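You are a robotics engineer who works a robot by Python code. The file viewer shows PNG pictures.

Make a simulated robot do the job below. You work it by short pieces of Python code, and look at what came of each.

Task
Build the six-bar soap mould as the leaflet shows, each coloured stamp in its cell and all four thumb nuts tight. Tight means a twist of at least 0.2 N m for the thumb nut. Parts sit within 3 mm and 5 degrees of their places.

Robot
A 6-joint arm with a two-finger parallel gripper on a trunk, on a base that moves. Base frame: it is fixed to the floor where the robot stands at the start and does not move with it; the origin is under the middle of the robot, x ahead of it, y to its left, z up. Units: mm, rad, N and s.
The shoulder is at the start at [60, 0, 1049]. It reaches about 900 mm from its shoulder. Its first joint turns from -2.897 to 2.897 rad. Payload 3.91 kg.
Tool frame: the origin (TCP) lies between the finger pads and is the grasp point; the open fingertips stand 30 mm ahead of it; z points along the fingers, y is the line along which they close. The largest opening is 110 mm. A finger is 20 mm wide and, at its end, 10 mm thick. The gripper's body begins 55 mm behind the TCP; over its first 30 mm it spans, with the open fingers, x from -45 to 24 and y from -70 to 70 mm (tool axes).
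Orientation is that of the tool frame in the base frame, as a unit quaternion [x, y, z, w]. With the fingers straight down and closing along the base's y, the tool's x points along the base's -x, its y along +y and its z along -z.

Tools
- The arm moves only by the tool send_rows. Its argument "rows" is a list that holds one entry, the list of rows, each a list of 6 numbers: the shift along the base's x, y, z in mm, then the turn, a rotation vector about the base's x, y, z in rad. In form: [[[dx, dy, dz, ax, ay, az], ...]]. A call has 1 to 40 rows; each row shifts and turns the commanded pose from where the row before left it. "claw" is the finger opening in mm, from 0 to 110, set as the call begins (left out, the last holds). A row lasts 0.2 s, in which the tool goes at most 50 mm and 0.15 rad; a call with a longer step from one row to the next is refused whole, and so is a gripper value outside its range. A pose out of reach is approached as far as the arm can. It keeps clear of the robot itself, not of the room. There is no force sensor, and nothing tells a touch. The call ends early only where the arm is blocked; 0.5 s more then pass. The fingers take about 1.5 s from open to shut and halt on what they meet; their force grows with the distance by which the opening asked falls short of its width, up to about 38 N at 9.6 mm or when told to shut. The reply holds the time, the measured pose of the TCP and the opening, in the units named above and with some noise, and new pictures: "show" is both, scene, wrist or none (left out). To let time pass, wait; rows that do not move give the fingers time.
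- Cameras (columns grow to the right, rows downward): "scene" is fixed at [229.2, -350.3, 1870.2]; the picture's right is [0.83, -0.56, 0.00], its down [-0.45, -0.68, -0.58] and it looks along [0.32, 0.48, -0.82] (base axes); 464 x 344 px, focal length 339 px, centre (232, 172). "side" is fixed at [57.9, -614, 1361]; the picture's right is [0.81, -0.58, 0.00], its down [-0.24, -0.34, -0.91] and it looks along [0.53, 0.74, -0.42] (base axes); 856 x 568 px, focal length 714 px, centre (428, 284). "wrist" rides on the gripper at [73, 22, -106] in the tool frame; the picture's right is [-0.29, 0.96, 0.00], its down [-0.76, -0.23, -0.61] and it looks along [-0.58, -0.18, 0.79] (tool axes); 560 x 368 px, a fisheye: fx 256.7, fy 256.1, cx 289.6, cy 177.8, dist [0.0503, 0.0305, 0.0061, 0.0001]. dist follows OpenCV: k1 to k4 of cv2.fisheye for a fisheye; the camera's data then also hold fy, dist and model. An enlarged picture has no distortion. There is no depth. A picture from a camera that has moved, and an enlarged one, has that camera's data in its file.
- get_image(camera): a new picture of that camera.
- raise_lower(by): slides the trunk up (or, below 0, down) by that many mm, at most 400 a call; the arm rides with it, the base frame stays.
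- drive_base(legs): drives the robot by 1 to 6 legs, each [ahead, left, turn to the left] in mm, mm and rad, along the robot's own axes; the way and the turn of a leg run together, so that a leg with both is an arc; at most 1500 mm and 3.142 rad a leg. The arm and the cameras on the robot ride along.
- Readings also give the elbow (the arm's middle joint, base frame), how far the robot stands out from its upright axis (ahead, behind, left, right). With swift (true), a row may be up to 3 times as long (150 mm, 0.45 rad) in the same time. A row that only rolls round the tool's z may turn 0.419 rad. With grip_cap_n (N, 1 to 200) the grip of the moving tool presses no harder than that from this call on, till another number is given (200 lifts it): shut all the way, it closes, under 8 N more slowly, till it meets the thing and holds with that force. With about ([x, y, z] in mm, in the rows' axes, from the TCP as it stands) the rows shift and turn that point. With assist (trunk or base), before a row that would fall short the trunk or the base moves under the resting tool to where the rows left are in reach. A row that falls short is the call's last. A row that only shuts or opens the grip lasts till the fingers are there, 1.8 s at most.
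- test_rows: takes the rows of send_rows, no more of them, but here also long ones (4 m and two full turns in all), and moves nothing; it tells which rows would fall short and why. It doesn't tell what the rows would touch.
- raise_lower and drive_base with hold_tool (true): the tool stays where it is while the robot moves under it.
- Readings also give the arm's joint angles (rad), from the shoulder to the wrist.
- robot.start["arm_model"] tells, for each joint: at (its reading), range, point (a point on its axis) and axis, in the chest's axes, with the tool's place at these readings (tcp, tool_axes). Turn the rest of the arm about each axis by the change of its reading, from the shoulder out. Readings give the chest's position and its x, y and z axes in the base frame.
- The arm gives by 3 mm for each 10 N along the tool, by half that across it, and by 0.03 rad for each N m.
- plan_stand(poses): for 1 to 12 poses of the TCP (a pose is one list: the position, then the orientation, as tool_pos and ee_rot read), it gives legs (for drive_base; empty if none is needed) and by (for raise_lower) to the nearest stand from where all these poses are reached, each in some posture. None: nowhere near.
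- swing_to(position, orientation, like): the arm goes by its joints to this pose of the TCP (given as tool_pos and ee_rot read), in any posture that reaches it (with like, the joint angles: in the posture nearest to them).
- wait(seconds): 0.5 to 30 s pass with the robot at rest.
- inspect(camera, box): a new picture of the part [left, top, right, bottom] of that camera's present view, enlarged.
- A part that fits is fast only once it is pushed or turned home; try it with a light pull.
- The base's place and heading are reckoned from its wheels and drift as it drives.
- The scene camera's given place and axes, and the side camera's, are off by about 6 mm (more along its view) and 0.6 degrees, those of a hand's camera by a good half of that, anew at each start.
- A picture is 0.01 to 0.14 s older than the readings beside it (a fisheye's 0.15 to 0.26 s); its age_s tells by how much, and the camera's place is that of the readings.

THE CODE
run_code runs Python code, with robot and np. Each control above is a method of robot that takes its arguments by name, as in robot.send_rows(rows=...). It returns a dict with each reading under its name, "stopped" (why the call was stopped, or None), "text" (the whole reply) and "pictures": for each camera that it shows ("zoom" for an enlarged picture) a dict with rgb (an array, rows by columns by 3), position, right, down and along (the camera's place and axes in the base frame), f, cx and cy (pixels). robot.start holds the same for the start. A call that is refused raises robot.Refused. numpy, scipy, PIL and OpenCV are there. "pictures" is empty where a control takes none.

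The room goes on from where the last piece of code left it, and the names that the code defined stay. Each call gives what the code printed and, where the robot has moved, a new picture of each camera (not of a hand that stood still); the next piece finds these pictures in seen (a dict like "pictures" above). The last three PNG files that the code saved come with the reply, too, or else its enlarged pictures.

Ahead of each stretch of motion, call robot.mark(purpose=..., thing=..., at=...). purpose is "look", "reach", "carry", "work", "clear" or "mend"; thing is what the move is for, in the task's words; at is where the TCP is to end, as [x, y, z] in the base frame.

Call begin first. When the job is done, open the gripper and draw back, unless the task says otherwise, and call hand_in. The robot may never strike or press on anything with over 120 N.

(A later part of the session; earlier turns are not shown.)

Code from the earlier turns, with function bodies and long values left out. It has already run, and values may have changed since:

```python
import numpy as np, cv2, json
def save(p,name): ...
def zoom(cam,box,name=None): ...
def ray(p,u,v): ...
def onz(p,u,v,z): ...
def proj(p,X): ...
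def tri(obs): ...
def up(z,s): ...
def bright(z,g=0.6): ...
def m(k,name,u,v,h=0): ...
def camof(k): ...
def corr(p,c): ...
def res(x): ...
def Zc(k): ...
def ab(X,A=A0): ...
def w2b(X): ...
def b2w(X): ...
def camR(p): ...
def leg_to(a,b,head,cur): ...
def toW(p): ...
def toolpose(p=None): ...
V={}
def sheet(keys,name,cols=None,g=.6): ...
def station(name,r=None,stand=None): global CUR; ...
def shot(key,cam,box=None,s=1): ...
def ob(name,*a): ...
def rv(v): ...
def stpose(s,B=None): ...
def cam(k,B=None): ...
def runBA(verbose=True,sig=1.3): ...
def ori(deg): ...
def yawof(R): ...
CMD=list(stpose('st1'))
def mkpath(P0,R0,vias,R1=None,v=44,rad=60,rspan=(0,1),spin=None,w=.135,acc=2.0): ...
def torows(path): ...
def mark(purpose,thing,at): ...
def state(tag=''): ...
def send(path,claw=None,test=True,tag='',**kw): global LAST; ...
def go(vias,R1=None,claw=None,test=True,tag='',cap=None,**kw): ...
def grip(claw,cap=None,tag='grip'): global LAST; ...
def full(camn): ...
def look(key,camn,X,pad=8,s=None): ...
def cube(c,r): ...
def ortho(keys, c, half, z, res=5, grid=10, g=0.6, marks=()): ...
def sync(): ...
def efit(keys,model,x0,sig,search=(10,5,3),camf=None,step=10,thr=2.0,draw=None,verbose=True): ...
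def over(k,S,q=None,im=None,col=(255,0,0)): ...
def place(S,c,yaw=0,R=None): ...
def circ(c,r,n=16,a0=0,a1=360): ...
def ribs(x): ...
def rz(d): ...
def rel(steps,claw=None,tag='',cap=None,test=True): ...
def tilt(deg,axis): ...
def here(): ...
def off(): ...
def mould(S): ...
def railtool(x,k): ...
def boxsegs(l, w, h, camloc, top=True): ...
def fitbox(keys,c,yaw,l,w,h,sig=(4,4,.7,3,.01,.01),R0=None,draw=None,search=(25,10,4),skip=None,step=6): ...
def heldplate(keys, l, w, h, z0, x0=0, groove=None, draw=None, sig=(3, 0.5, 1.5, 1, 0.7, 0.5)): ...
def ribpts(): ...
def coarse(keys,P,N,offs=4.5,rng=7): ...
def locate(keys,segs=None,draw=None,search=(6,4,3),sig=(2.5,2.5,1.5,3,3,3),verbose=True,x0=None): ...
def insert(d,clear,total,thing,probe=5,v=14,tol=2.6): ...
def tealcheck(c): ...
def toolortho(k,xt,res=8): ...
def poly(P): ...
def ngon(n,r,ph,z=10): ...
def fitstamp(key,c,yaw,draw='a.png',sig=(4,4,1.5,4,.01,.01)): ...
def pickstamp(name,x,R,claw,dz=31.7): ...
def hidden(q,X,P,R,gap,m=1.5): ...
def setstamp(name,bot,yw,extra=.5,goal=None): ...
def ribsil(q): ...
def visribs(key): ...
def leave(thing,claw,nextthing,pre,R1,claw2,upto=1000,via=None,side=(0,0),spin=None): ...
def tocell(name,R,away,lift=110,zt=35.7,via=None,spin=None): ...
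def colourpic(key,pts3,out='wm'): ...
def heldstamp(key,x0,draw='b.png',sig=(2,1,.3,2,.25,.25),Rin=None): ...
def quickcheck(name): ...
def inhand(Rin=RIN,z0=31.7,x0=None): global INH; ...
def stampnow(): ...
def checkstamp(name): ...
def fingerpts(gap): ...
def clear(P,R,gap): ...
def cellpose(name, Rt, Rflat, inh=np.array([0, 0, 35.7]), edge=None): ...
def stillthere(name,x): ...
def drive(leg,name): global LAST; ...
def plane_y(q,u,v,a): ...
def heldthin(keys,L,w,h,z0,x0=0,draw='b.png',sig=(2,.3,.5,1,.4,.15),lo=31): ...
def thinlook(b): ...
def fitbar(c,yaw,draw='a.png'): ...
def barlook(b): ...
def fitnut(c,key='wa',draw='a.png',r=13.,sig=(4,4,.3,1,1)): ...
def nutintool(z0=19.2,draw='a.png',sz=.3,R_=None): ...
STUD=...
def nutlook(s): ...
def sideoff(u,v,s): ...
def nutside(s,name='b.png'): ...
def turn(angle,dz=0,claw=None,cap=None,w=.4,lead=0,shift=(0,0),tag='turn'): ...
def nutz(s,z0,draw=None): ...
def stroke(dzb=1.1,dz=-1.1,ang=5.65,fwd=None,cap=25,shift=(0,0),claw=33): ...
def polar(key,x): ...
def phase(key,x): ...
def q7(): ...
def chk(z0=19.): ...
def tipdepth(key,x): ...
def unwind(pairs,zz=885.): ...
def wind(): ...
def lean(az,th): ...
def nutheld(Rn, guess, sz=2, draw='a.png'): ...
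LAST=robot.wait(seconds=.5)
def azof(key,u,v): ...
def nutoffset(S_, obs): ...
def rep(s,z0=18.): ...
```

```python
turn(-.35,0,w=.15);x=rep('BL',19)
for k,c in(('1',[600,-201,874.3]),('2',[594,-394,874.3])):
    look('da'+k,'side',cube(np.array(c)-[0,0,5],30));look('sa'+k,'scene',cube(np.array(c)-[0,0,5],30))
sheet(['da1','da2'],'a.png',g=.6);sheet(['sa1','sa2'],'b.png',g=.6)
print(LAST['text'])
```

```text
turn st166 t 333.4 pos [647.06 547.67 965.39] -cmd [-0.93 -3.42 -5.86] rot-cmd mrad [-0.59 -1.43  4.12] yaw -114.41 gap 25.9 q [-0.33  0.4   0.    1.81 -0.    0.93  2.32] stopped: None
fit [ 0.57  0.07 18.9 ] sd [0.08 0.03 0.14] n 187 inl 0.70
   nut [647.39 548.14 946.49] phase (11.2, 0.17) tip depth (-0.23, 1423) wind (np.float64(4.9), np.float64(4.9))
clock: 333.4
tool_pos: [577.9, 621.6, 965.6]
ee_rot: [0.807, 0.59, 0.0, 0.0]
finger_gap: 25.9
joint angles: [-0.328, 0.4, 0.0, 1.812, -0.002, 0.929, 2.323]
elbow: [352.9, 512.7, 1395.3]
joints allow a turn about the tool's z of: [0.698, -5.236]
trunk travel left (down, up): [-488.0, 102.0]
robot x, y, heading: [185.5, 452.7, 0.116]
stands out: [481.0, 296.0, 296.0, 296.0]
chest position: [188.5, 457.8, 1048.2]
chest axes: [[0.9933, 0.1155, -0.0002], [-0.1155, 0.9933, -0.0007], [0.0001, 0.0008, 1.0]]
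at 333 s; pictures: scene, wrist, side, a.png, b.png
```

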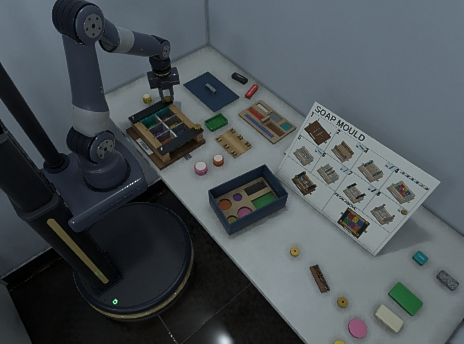

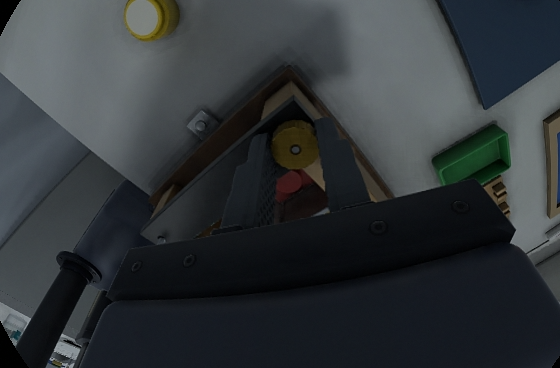

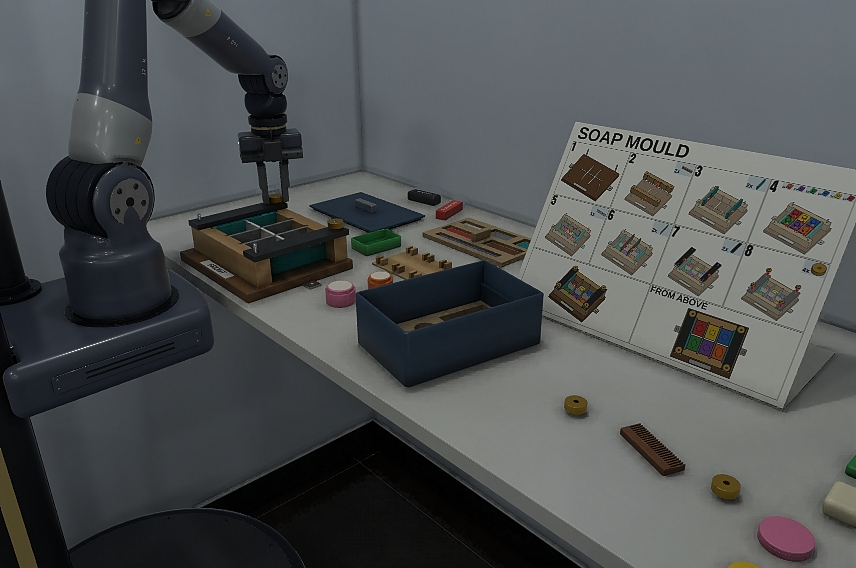

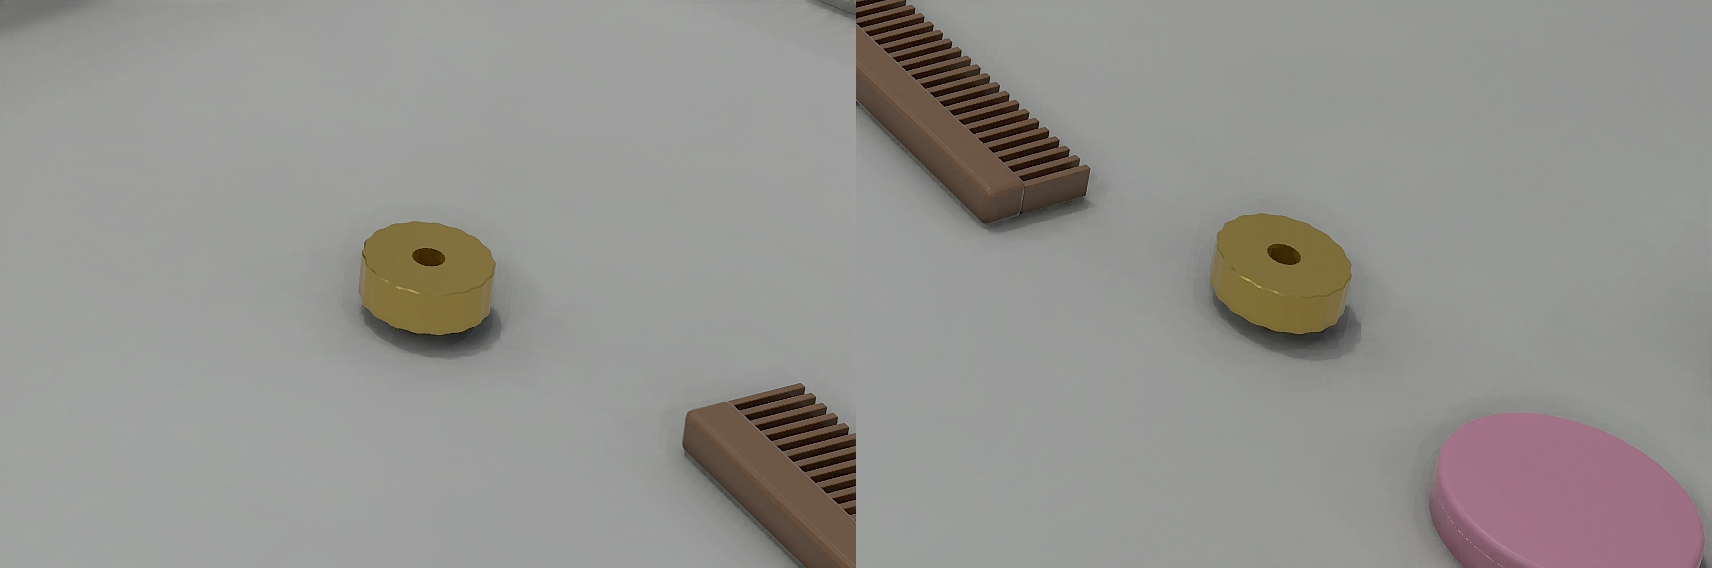

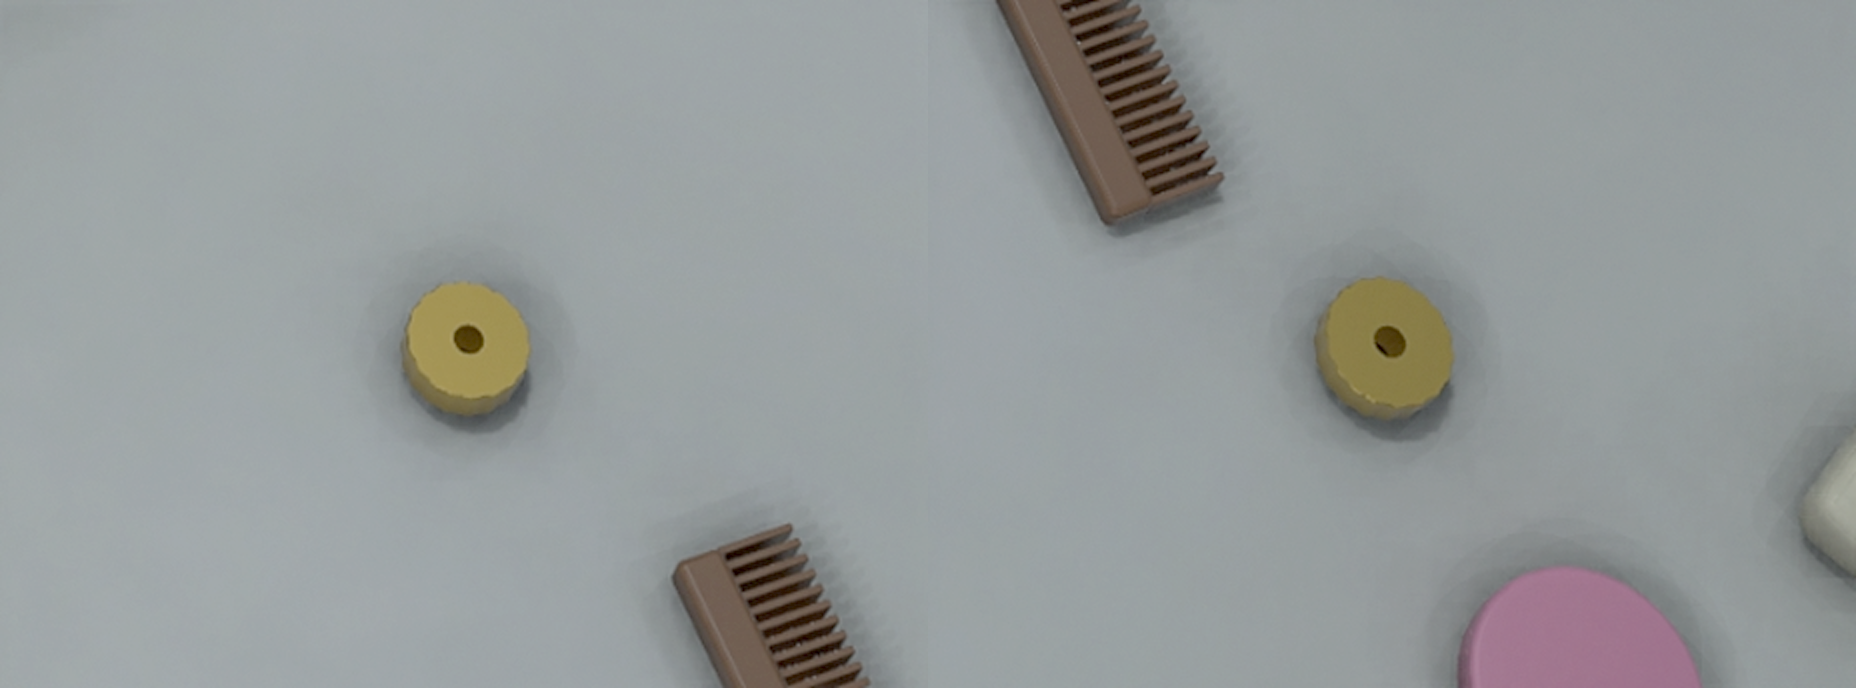

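```python
N1=tri([(cam('da1'),428.5,257),(cam('sa1'),468.5,339)]) if False else None
for k,pd,ps in(('1',(428.5,257),(468.5,339)),('2',(1284-856,254),(1390-928,341.5))):
    print(onz(cam('da'+k),*pd,874.3),onz(cam('sa'+k),*ps,874.3))
mark('clear','thumb nut (back left)',[647,547,1020])
grip(38)
go([CMD[0]+[0,0,55]],rz(15)*CMD[1],rspan=(.4,1))
mark('reach','thumb nut (third)',[647,280,1020])
drive([0,-267,0],'S4')
```

```text
[ 600.49 -201.07  874.3 ] [ 599.96 -201.73  874.3 ]
[ 594.7  -393.36  874.3 ] [ 594.07 -394.4   874.3 ]
grip st167 t 334.3 pos [648.8  547.05 965.64] -cmd [ 0.81 -4.03 -5.6 ] rot-cmd mrad [-1.78 -2.68  3.3 ] yaw -114.46 gap 37.8 q [-0.33  0.4   0.    1.81  0.    0.93  2.32] stopped: None
 st168 t 335.6 pos [ 646.83  547.22 1020.85] -cmd [-1.16 -3.86 -5.39] rot-cmd mrad [-0.53 -4.39  2.46] yaw -99.51 gap 37.8 q [-0.33  0.3   0.    1.74 -0.    1.1   2.06] stopped: None
chest [ 239.27  174.03 1049.  ] dth -0.0030259819494545814 odo [236.47 177.59   0.  ] -0.00611159280881951
drive st169 t 337.7 pos [ 646.5   287.99 1019.88] -cmd [-0.22 -3.28 -6.37] rot-cmd mrad [-1.7 -2.4 -0.7] yaw -99.86 gap 37.8 q [-0.33  0.3   0.    1.74 -0.    1.1   2.07] stopped: None
at 338 s; pictures: scene, wrist, side
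```

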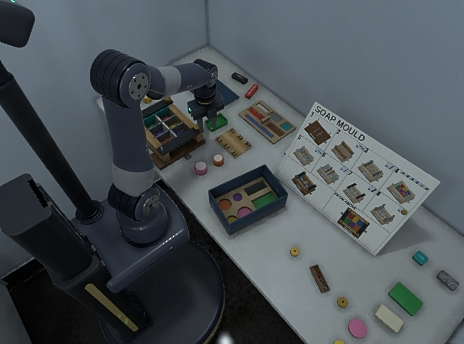

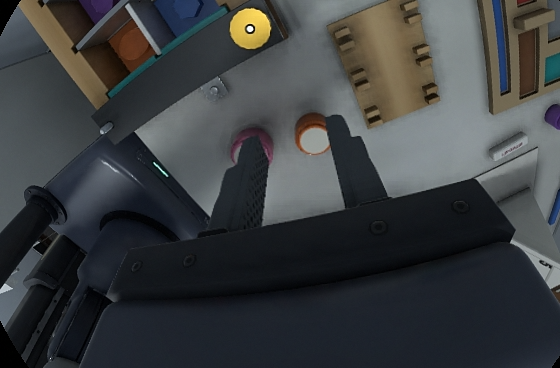

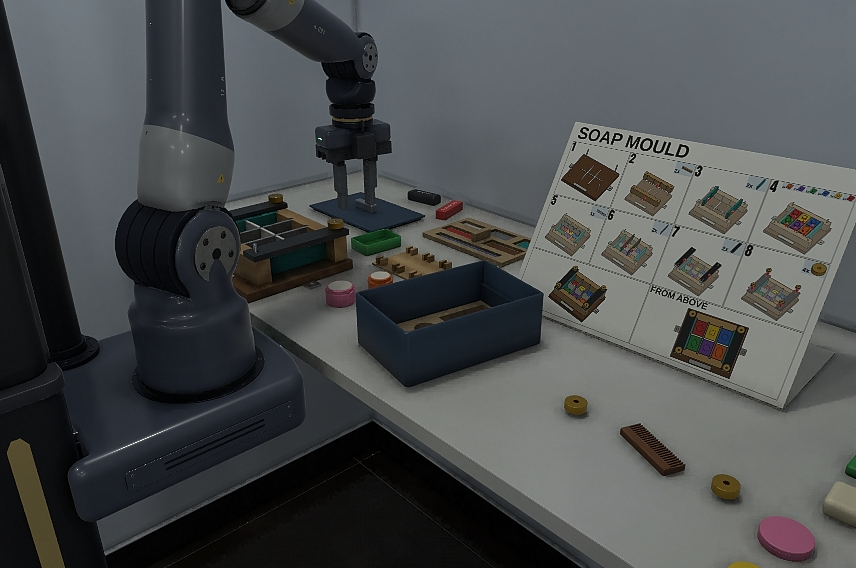

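```python
O=np.array([.5,3.4,5.7]);N1=np.array([600.3,-201.3,874.3]);pre=N1+[0,0,57]
mark('reach','thumb nut (third)',pre)
Rg=ori(15);go([[605,-185,1015]+O,pre+O],Rg,rad=55,rspan=(0,.93),spin=np.radians((15-yawof(CMD[1]))%360),acc=3.)
x=fitnut(N1);print(x,off())
```

```text
st170 t 342.4 pos [ 600.43 -200.89  932.38] -cmd [-0.37 -2.99 -4.62] rot-cmd mrad [ 5.24 -0.94 -4.61] yaw 14.74 gap 37.8 q [ 0.89  0.7   0.    1.44  0.    1.   -1.15] stopped: None
fit [ 601.98 -197.59  874.31   13.44    1.89] sd [0.14 0.02 0.3  0.03 0.05] n 200 inl 0.56
[ 601.98 -197.59  874.31   13.44    1.89] [0.37 2.99 4.62]
at 342 s; pictures: scene, wrist, side, a.png
```

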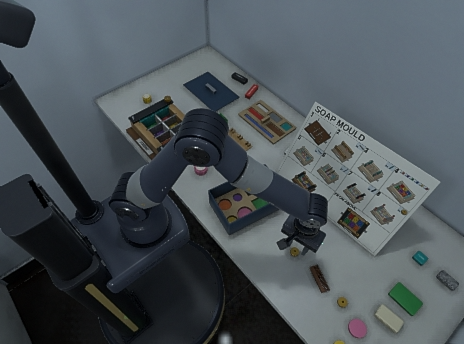

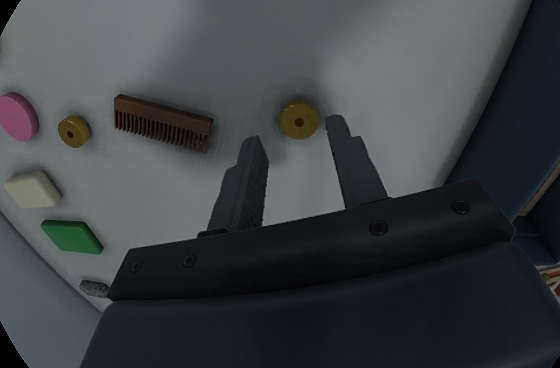

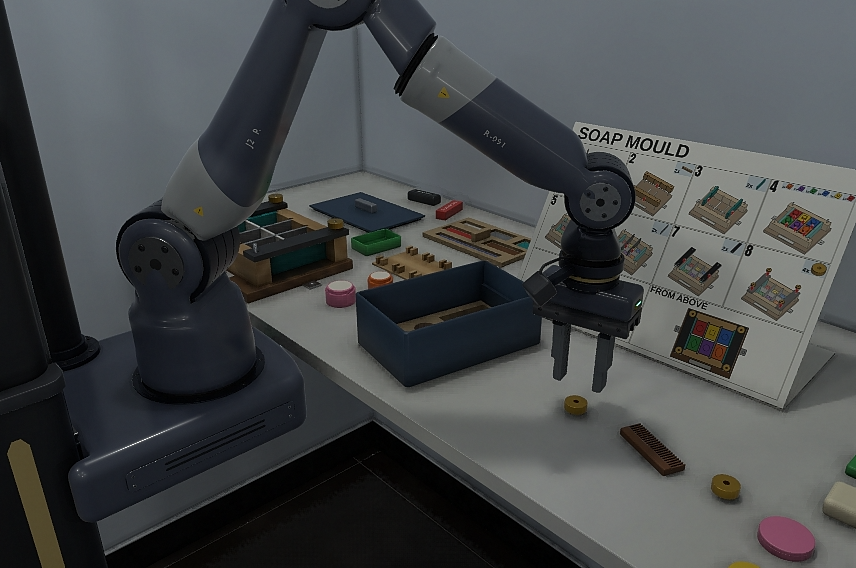

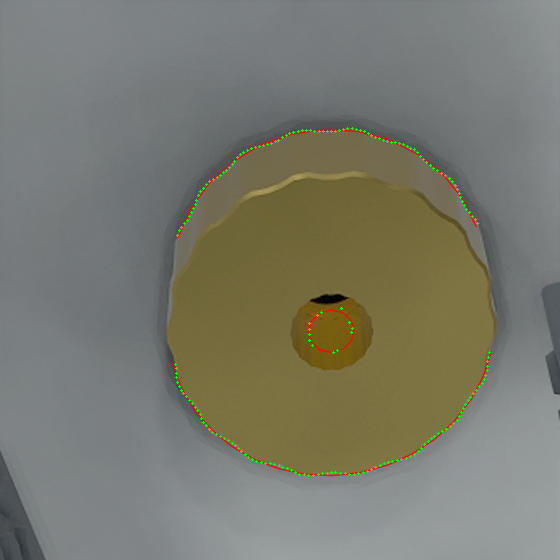

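```python
N1=x[:3].copy();G=N1+[0,0,19.3];o=off();o[2]=(o[2]+5.5)/2
mark('reach','thumb nut (third)',G)
go([G+o+[0,0,14],G+o],v=22,rad=10,acc=2.5)
x=nutintool(19.3,sz=2);P,R=here();print(P+R.apply(x),R.apply([x[0],x[1],0]))
```

```text
st171 t 343.5 pos [ 600.78 -197.39  893.73] -cmd [-1.58 -2.78 -4.93] rot-cmd mrad [ 5.06 -1.63 -5.62] yaw 14.68 gap 37.8 q [ 0.88  0.77  0.    1.47  0.    0.9  -1.15] stopped: None
fit [ 1.28 -1.03 22.5 ] sd [0.07 0.03 0.13] n 223 inl 0.70
[ 599.84 -198.6   871.23] [-0.97 -1.32 -0.01]
at 344 s; pictures: scene, wrist, side, a.png
```

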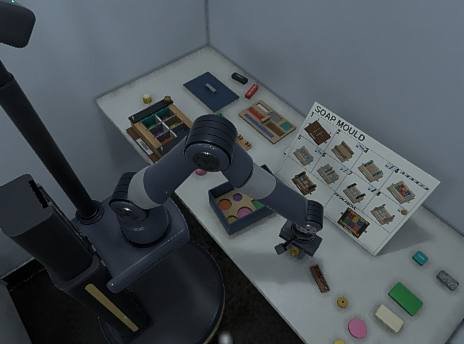

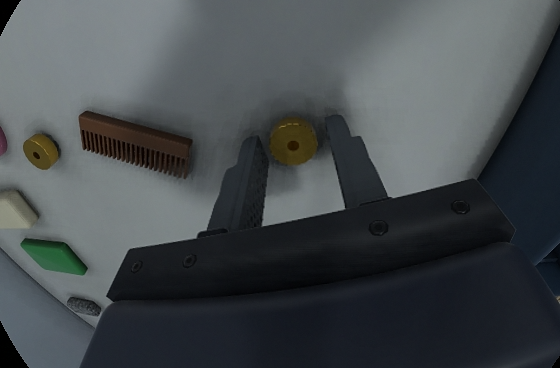

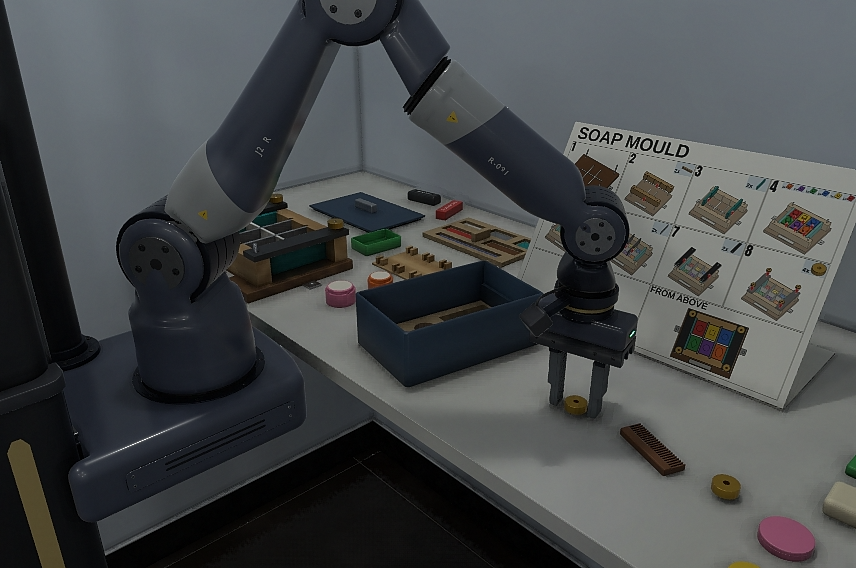

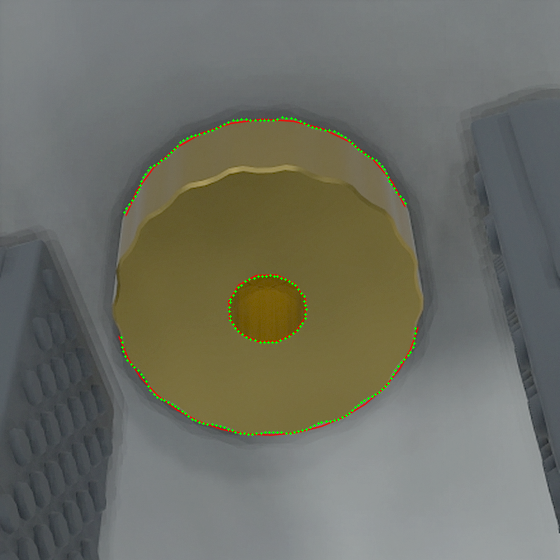

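```python
rel([[-.9,-1.2,0]],claw=0,cap=200);grip(0)
x=nutintool(20,sz=2);P,R=here();print(P+R.apply(x));nx=x.copy()
look('da','side',cube(N1-[0,0,5],22));sheet(['da'],'b.png',g=.6)
```

```text
st172 t 344.3 pos [ 600.4  -198.47  893.15] -cmd [-1.06 -2.67 -5.51] rot-cmd mrad [ 5.66 -1.27 -5.35] yaw 14.69 gap 24.9 q [ 0.88  0.77  0.    1.46  0.01  0.91 -1.15] stopped: None
grip st173 t 344.6 pos [ 600.39 -198.47  893.15] -cmd [-1.06 -2.67 -5.52] rot-cmd mrad [ 5.64 -1.25 -5.33] yaw 14.69 gap 24.9 q [ 0.88  0.77  0.    1.46  0.01  0.91 -1.15] stopped: None
fit [ 0.02  0.   19.68] sd [0.08 0.03 0.14] n 187 inl 0.70
[ 600.4  -198.37  873.47]
at 345 s; pictures: scene, wrist, side, a.png, b.png
```

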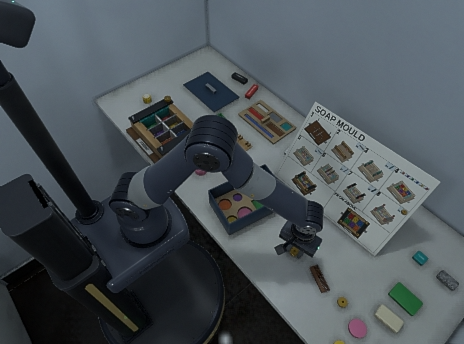

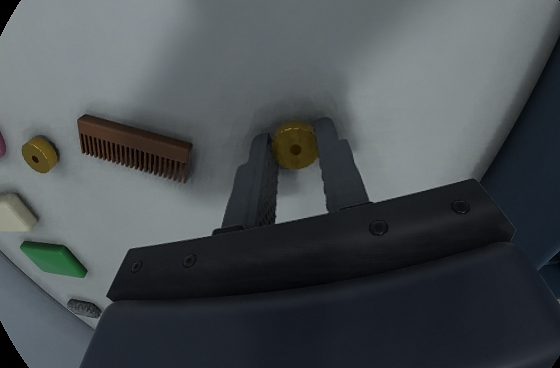

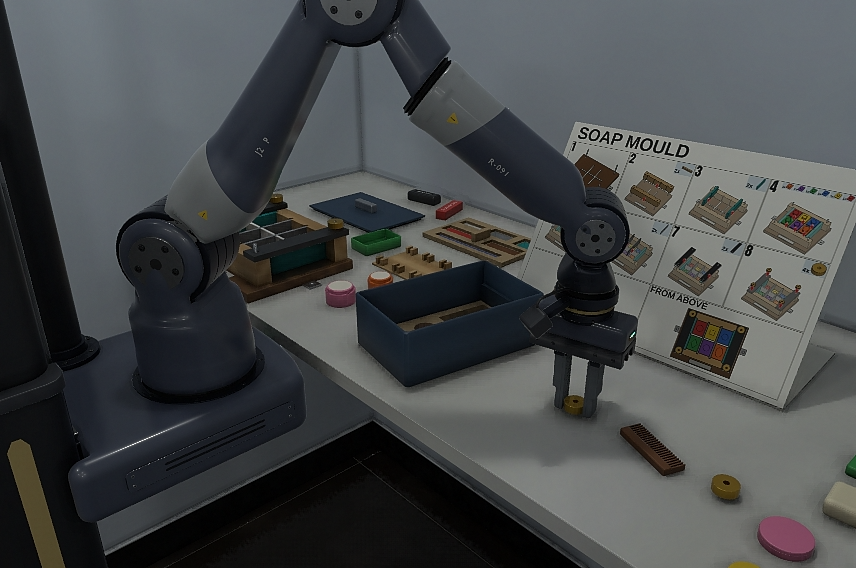

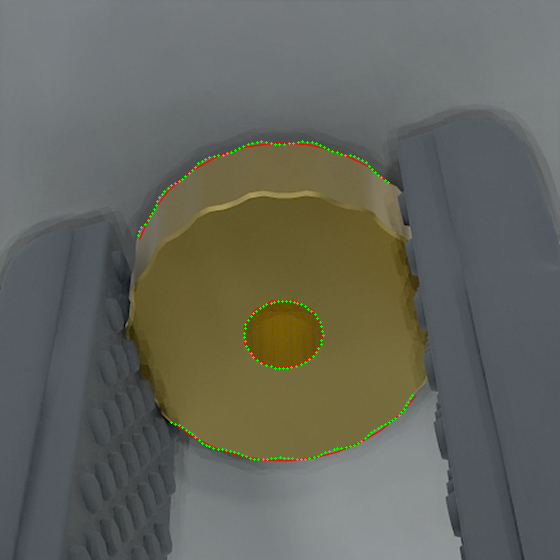

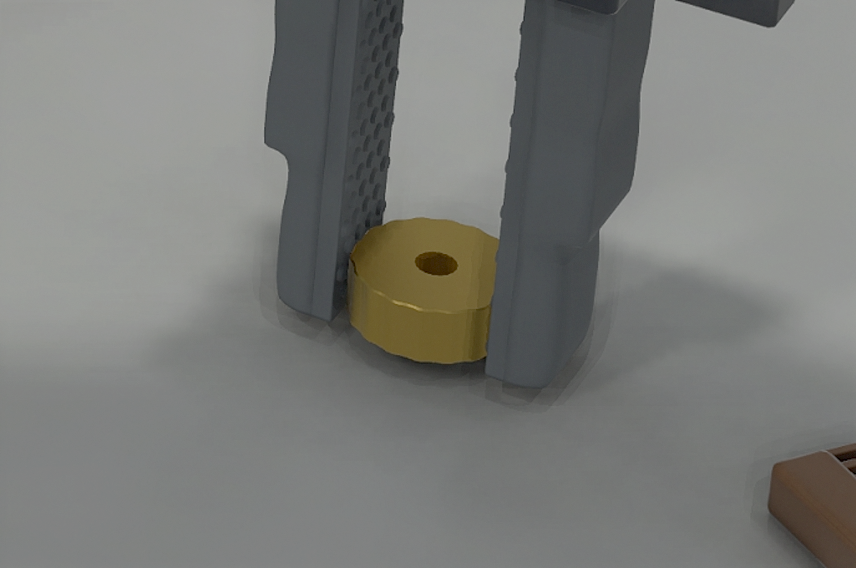

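```python
S_=STUD['FR'];Rp=ori(207);O=np.array([.5,3.4,5.2]);H=np.r_[S_[:2],947.4+24+13+nx[2]]
mark('carry','thumb nut (third) to the front-right stud',H)
go([[600,-196,1030],[590,170,1030],H+O+[8,-16,20],H+O],Rp,rad=90,rspan=(.04,.95),spin=np.radians(192),acc=3.,w=.145)
LAST=robot.wait(seconds=.5);state('hover')
x=nutintool(nx[2],sz=2,draw=None);P,R=here();print(P+R.apply(x))
shot('wa','wrist',[245,60,345,175]);look('da','side',cube(S_+[0,0,10],25));look('sa','scene',cube(S_+[0,0,10],25))
sheet(['wa'],'a.png',g=.5);sheet(['da'],'b.png',g=.5);sheet(['sa'],'c.png',g=.5)
```

```text
st174 t 351.3 pos [ 492.34  352.08 1003.31] -cmd [-0.16 -3.02 -5.97] rot-cmd mrad [-2.58 -2.43  0.08] yaw -153.00 gap 24.9 q [-0.76  0.07  0.    2.06 -0.    1.   -2.86] stopped: None
hover st175 t 351.8 pos [ 492.28  351.93 1003.41] -cmd [-0.22 -3.17 -5.87] rot-cmd mrad [-2.7  -2.43  0.03] yaw -153.00 gap 24.9 q [-0.76  0.07  0.    2.06 -0.    1.   -2.86] stopped: None
fit [-0.01 -0.01 19.74] sd [0.08 0.03 0.14] n 187 inl 0.71
[492.32 351.88 983.67]
at 352 s; pictures: scene, wrist, side, a.png, b.png, c.png
```

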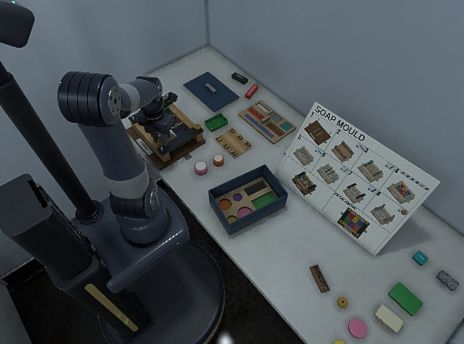

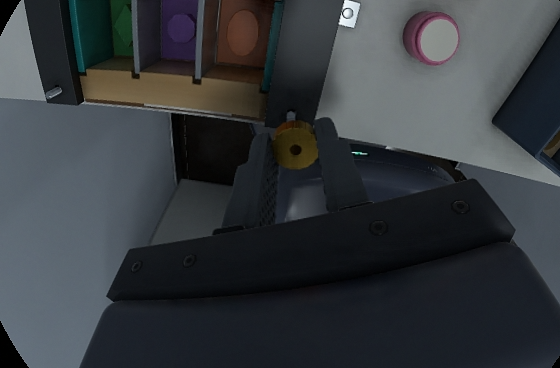

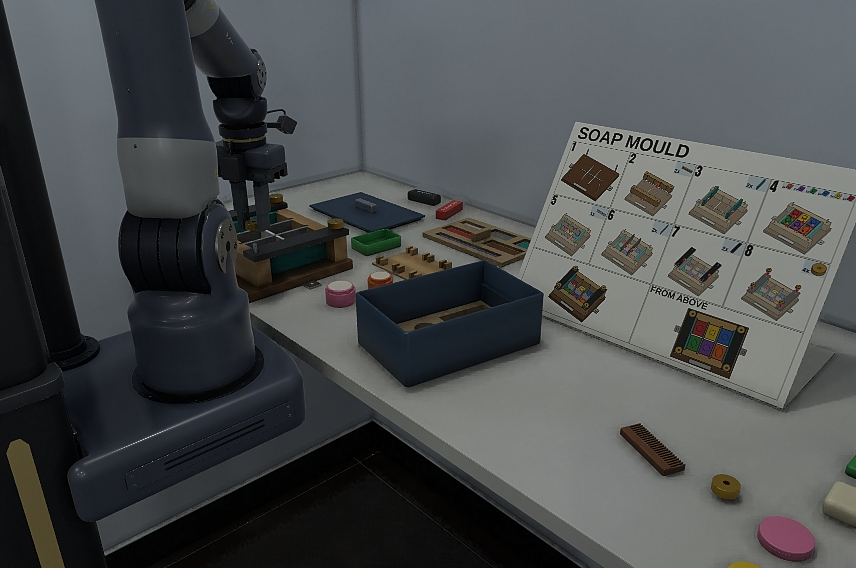

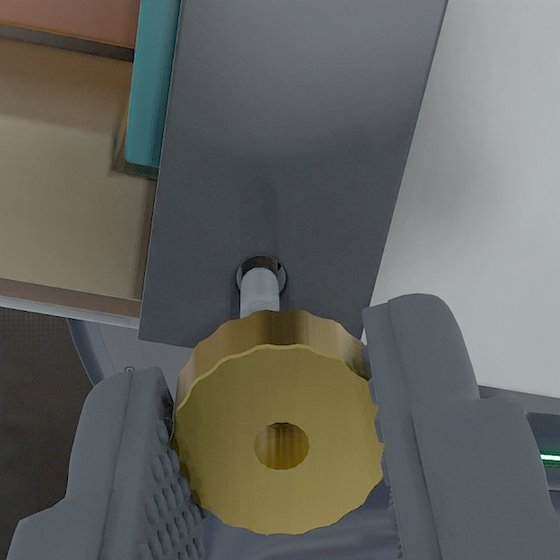

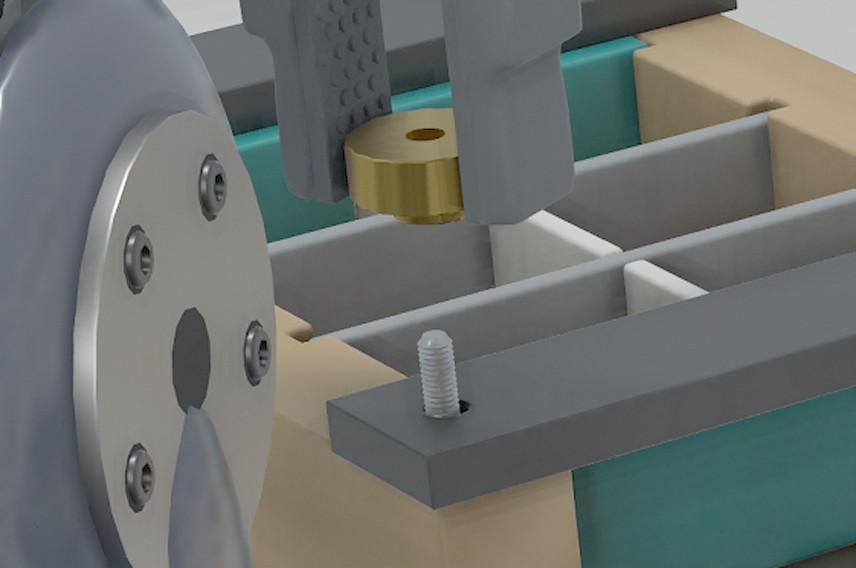

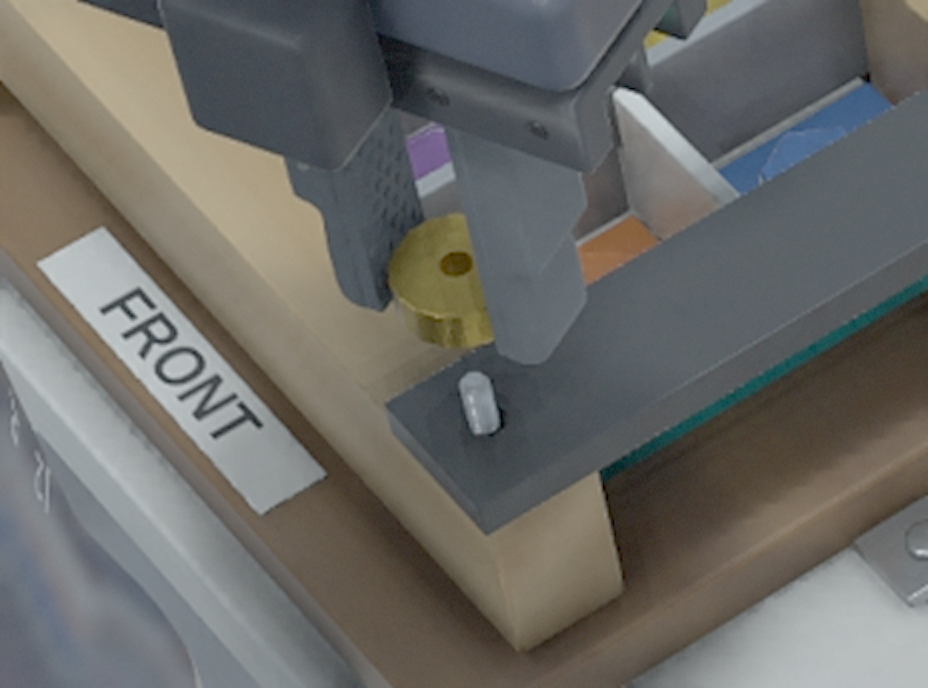

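```python
d=nutoffset(S_,[('da',(425,135),(434.5,338)),('wa',(281.5,446),(260,295))]);print(d)
print('hole in bar by wrist',onz(cam('wa'),261,277,933.7),'stud',onz(cam('wa'),260,282,933.7),'nut',P+R.apply(x))
print('bar edges',[onz(cam('wa'),u,v,933.7) for u,v in((139,340),(180,2),(447,2),(372,300))])
print('side: nut top',onz(cam('da'),425,135,983.7),'tip',onz(cam('da'),434,334,947.4))
```

```text
da az 62 lateral -2.21
wa az -169 lateral 2.50
[ 1.29 -2.3 ]
hole in bar by wrist [492.31 354.13 933.7 ] stud [491.47 354.14 933.7 ] nut [492.32 351.88 983.67]
bar edges [array([478.25, 371.62, 933.7 ]), array([528.96, 372.03, 933.7 ]), array([535.36, 336.41, 933.7 ]), array([491.66, 336.16, 933.7 ])]
side: nut top [493.4  350.39 983.7 ] tip [491.51 351.55 947.4 ]
at 352 s; pictures: none, as the robot has not moved
```

```python
V['whigh']=V['wa']
mark('carry','thumb nut (third) onto the front-right stud',P+[-1.2,2.3,-33])
rel([[-.5,1,-3],[-.5,1,-7],[-.2,.3,-7],[0,0,-3.5],[0,0,-.5],[0,0,0],[0,0,0]])
x=nutintool(nx[2],sz=2,draw=None);P,R=here();print(P+R.apply(x))
shot('wa','wrist',[245,60,345,175]);look('da','side',cube(S_+[0,0,5],18))
sheet(['wa'],'a.png',g=.5);sheet(['da'],'b.png',g=.5)
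```

```text
st176 t 353.3 pos [490.27 353.68 982.39] -cmd [-1.03 -3.72 -5.9 ] rot-cmd mrad [-2.01 -2.63 -0.37] yaw -153.02 gap 24.9 q [-0.76  0.12  0.    2.1  -0.    0.93 -2.85] stopped: None
fit [ 0.01  0.   19.71] sd [0.08 0.03 0.14] n 187 inl 0.71
[490.33 353.64 962.68]
at 353 s; pictures: scene, wrist, side, a.png, b.png
```

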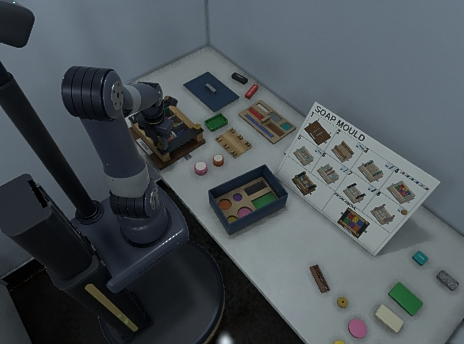

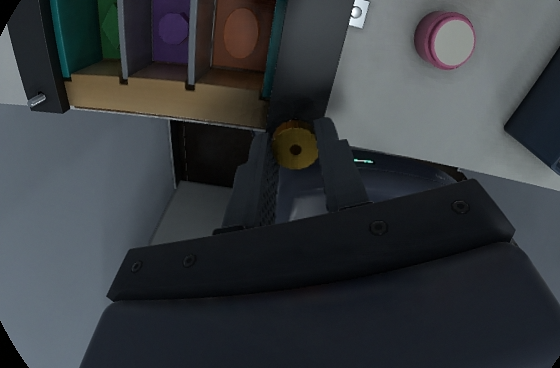

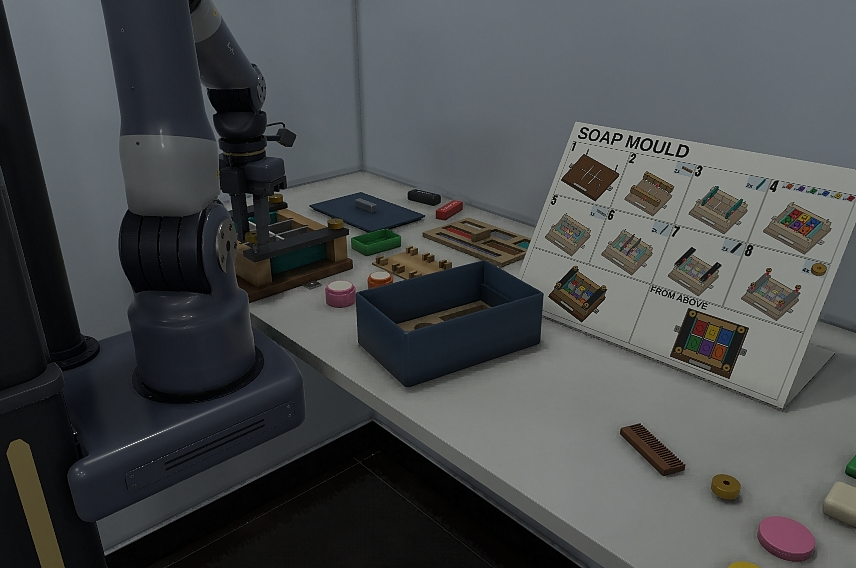

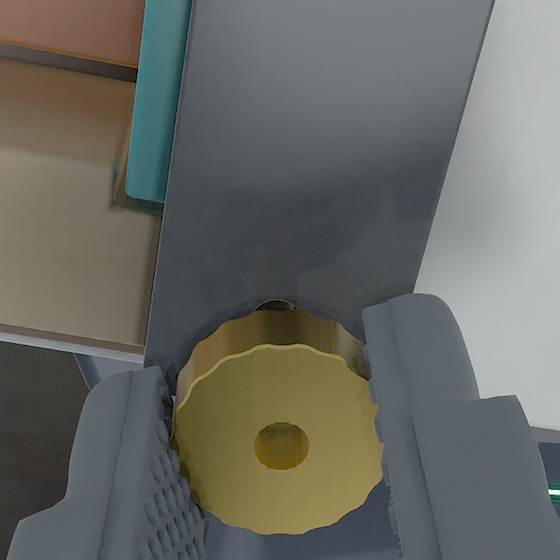

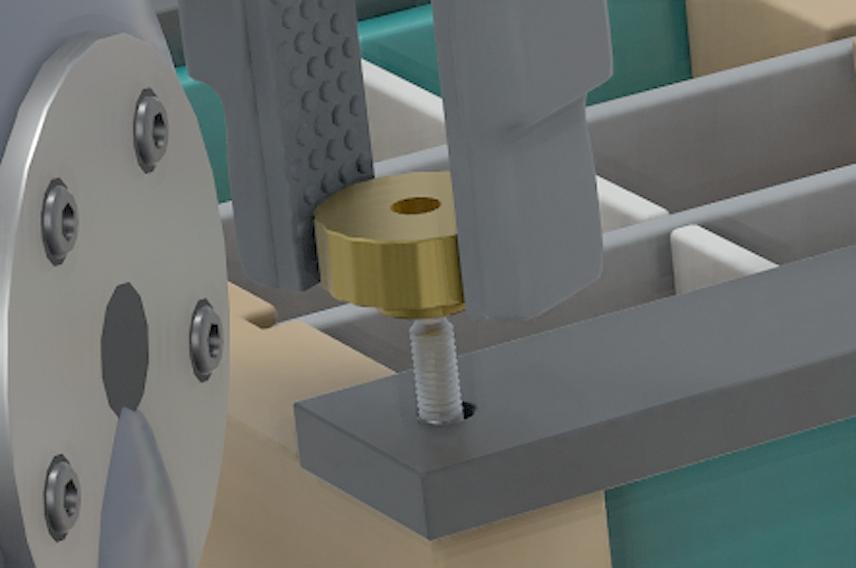

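```python
d=nutoffset(S_,[('da',(415.5,205),(431,330)),('wa',(281.5,446),(273,308))]);print(d)
print('hole far rim',onz(cam('wa'),275,300,933.7),'(high view',onz(cam('whigh'),261,256,933.7),')','nut',P+R.apply(x))
print('bar edges',[onz(cam('wa'),u,v,933.7) for u,v in((146,350),(192,2),(494,2),(415,290))])
```

```text
da az 62 lateral 0.19
wa az -168 lateral 0.58
[-0.59 -0.72]
hole far rim [496.12 355.09 933.7 ] (high view [495.66 354.75 933.7 ] ) nut [490.33 353.64 962.68]
bar edges [array([485.37, 371.79, 933.7 ]), array([531.49, 371.89, 933.7 ]), array([537.83, 336.55, 933.7 ]), array([500.99, 336.35, 933.7 ])]
at 353 s; pictures: none, as the robot has not moved
```

```python
rel([[.7,.6,-.7],[0,0,-1.8],[0,0,-2.5],[0,0,-3],[0,0,-2.7],[0,0,-1.3],[0,0,0]])
x=nutintool(nx[2],sz=2,draw=None);P,R=here();print(P+R.apply(x))
sheet(['wa'],'a.png',g=.5);nutside('FR','b.png');nutz('FR',950.8)
```

```text
st177 t 354.8 pos [491.3  354.47 970.3 ] -cmd [-0.7  -3.53 -5.98] rot-cmd mrad [-5.01 -0.6  -1.2 ] yaw -153.07 gap 24.9 q [-0.76  0.15  0.    2.11 -0.    0.88 -2.85] stopped: None
fit [-0.01 -0.02 19.72] sd [0.08 0.03 0.14] n 186 inl 0.71
[491.29 354.38 950.59]
nut top 950.73, gap to bar 3.03
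at 355 s; pictures: scene, wrist, side, a.png, b.png
```

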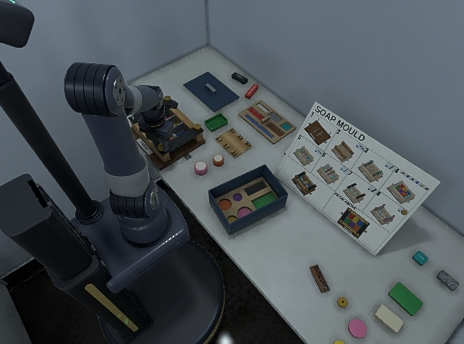

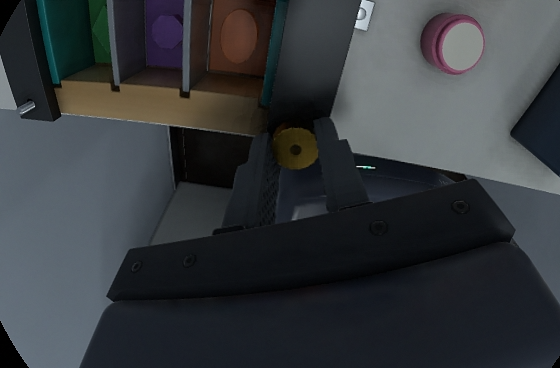

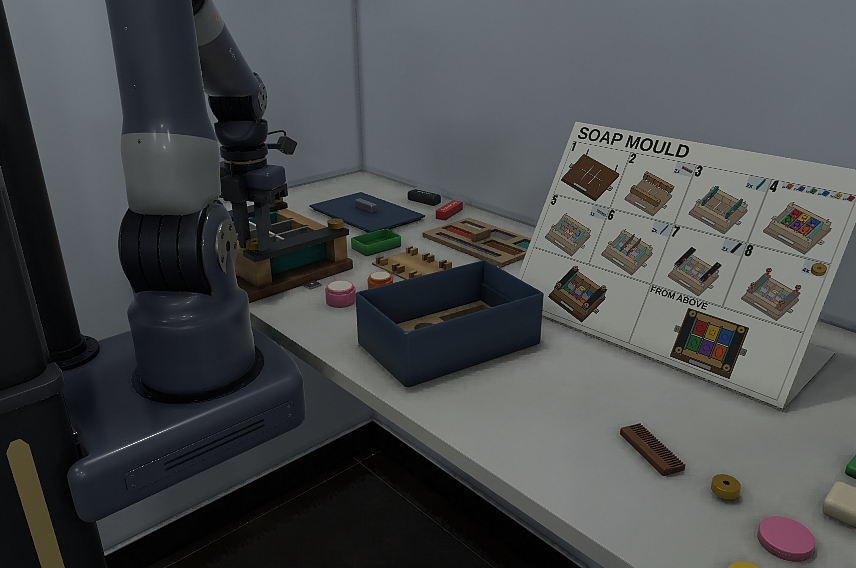

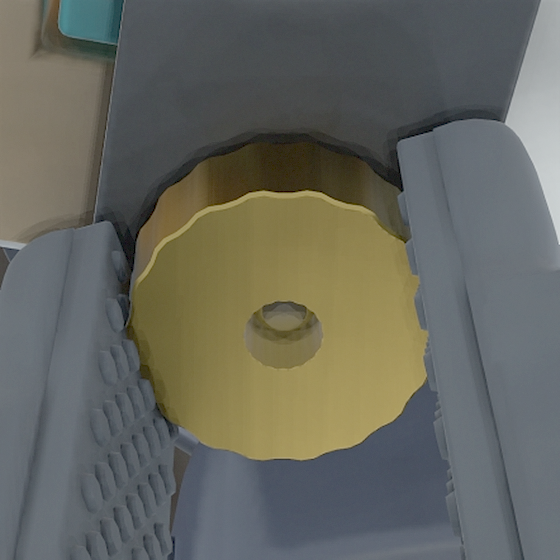

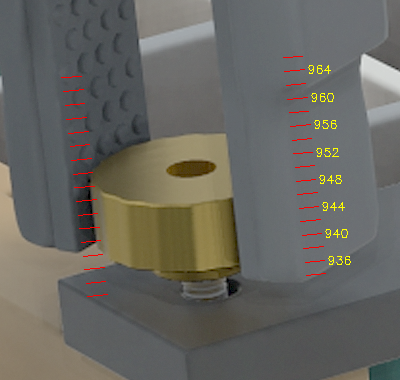

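```python
mark('work','thumb nut (front right)',here()[0]+[0,0,-2.2])
turn(-5.73,-1.3);x=rep('FR',19.7);nutz('FR',950)
turn(5.75,0,claw=33,lead=1);grip(0);turn(-5.75,-.9);x=rep('FR',19.5);nutz('FR',949)
sheet(['wa'],'a.png',g=.5);nutside('FR','b.png')
```

```text
turn st178 t 358.4 pos [491.46 354.32 968.87] -cmd [-0.54 -3.68 -6.12] rot-cmd mrad [-1.19 -4.02 -1.49] yaw -121.39 gap 24.9 q [-0.77  0.15  0.    2.12 -0.    0.87  2.88] stopped: None
fit [ 0.06  0.02 19.72] sd [0.08 0.03 0.14] n 187 inl 0.72
   nut [491.59 354.34 949.15] phase (6.5, 0.22) tip depth (2.74, 1164) wind (np.float64(-5.9), np.float64(-1.0))
nut top 950.33, gap to bar 2.63
turn st179 t 362.4 pos [492.19 354.17 969.06] -cmd [ 0.19 -3.83 -5.92] rot-cmd mrad [-5.56 -4.79  0.59] yaw -151.82 gap 32.6 q [-0.77  0.15  0.    2.11 -0.01  0.87 -2.87] stopped: None
grip st180 t 362.9 pos [490.95 354.59 968.91] -cmd [-1.05 -3.41 -6.07] rot-cmd mrad [-5.65 -4.8   0.97] yaw -151.80 gap 25.4 q [-0.77  0.15  0.    2.11 -0.01  0.87 -2.87] stopped: None
turn st181 t 366.7 pos [491.95 354.97 968.49] -cmd [-0.05 -3.03 -5.59] rot-cmd mrad [-4.47  1.39 -6.23] yaw -121.66 gap 24.7 q [-0.76  0.16  0.    2.11  0.    0.87  2.88] stopped: None
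fit [-0.15 -0.02 19.53] sd [0.08 0.03 0.15] n 170 inl 0.70
   nut [491.83 354.77 948.96] phase (13.4, 0.15) tip depth (1.98, 1315) wind (np.float64(-8.9), np.float64(-5.5))
nut top 949.39, gap to bar 1.69
at 367 s; pictures: scene, wrist, side, a.png, b.png
```

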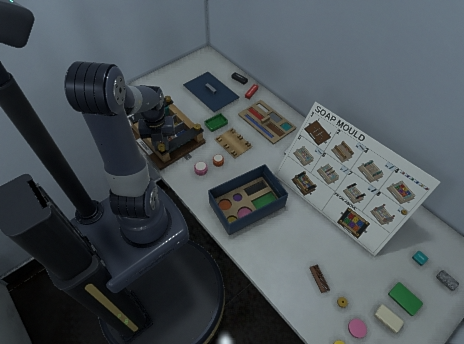

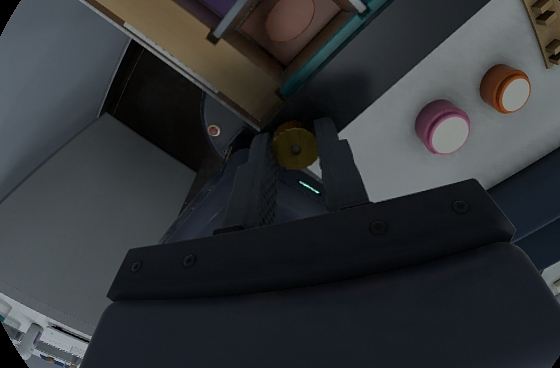

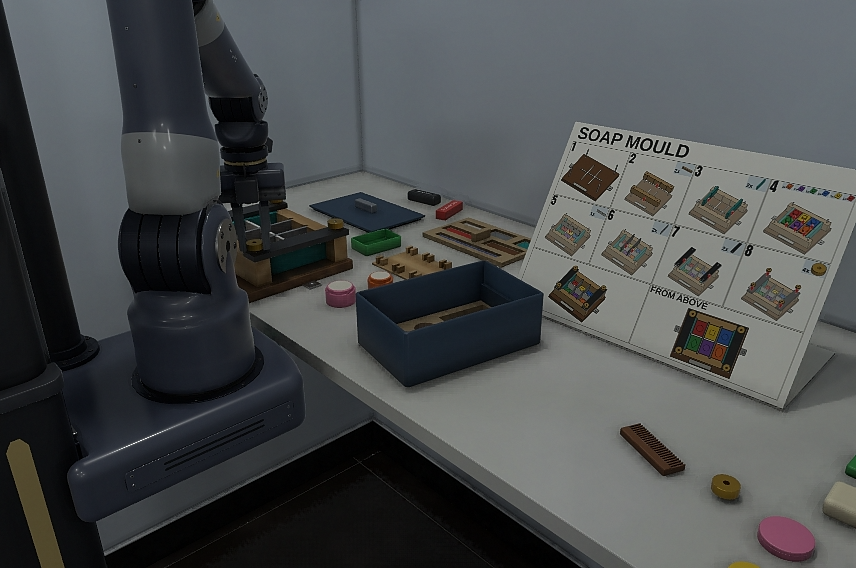

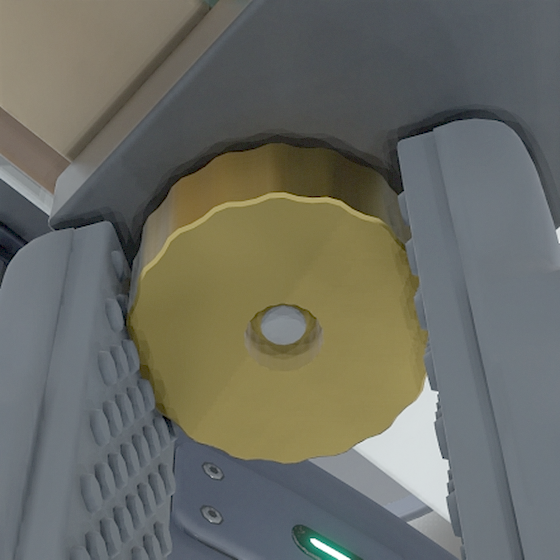

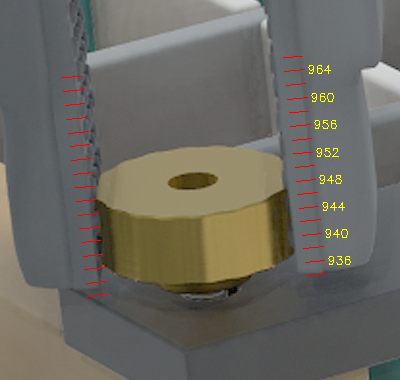

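```python
mark('work','thumb nut (front right)',here()[0]+[0,0,-1.6])
turn(5.75,0,claw=33,lead=1);grip(0);turn(-5.75,-.9);x=rep('FR',19.5);nutz('FR',948.4)
turn(5.75,.2,claw=33,lead=1);grip(0);turn(-5.75,-.9);x=rep('FR',19.5);nutz('FR',947.5)
sheet(['wa'],'a.png',g=.5);nutside('FR','b.png')
```

```text
turn st182 t 370.7 pos [492.43 355.52 968.19] -cmd [ 0.43 -2.48 -5.9 ] rot-cmd mrad [-4.95  0.1   1.93] yaw -151.74 gap 32.4 q [-0.76  0.16  0.    2.11 -0.    0.87 -2.87] stopped: None
grip st183 t 371.3 pos [492.3  355.65 968.  ] -cmd [ 0.3  -2.35 -6.09] rot-cmd mrad [-4.56  0.36  1.61] yaw -151.76 gap 25.6 q [-0.76  0.16  0.    2.11 -0.    0.87 -2.88] stopped: None
turn st184 t 374.9 pos [491.6  354.87 966.  ] -cmd [-0.4  -3.13 -7.19] rot-cmd mrad [ 1.36 -2.43  1.82] yaw -121.20 gap 24.9 q [-0.76  0.16  0.    2.12  0.    0.86  2.88] stopped: None
fit [-0.13  0.03 18.59] sd [0.08 0.03 0.14] n 187 inl 0.70
   nut [491.6  354.78 947.41] phase (18.7, 0.21) tip depth (1.12, 1366) wind (np.float64(-0.9), np.float64(1.7))
nut top 948.28, gap to bar 0.58
turn st185 t 379.0 pos [492.13 354.82 965.54] -cmd [ 0.13 -3.18 -7.84] rot-cmd mrad [-3.21 -2.18  0.68] yaw -151.82 gap 32.7 q [-0.76  0.16  0.    2.12 -0.    0.86 -2.87] stopped: None
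grip st186 t 379.5 pos [491.86 354.83 965.76] -cmd [-0.14 -3.17 -7.62] rot-cmd mrad [-5.2  -3.64 -0.27] yaw -151.87 gap 25.5 q [-0.77  0.16  0.    2.11 -0.01  0.86 -2.87] stopped: None
turn st187 t 383.1 pos [492.39 355.2  965.81] -cmd [ 0.39 -2.8  -6.67] rot-cmd mrad [-0.38 -0.64 -1.82] yaw -121.41 gap 24.8 q [-0.76  0.16  0.    2.12  0.    0.86  2.88] stopped: None
fit [-0.06  0.   18.71] sd [0.08 0.03 0.14] n 187 inl 0.71
   nut [492.37 355.14 947.11] phase (2.5, 0.21) tip depth (0.14, 1381) wind (np.float64(-1.9), np.float64(-1.0))
nut top 947.34, gap to bar -0.36
at 383 s; pictures: scene, wrist, side, a.png, b.png
```

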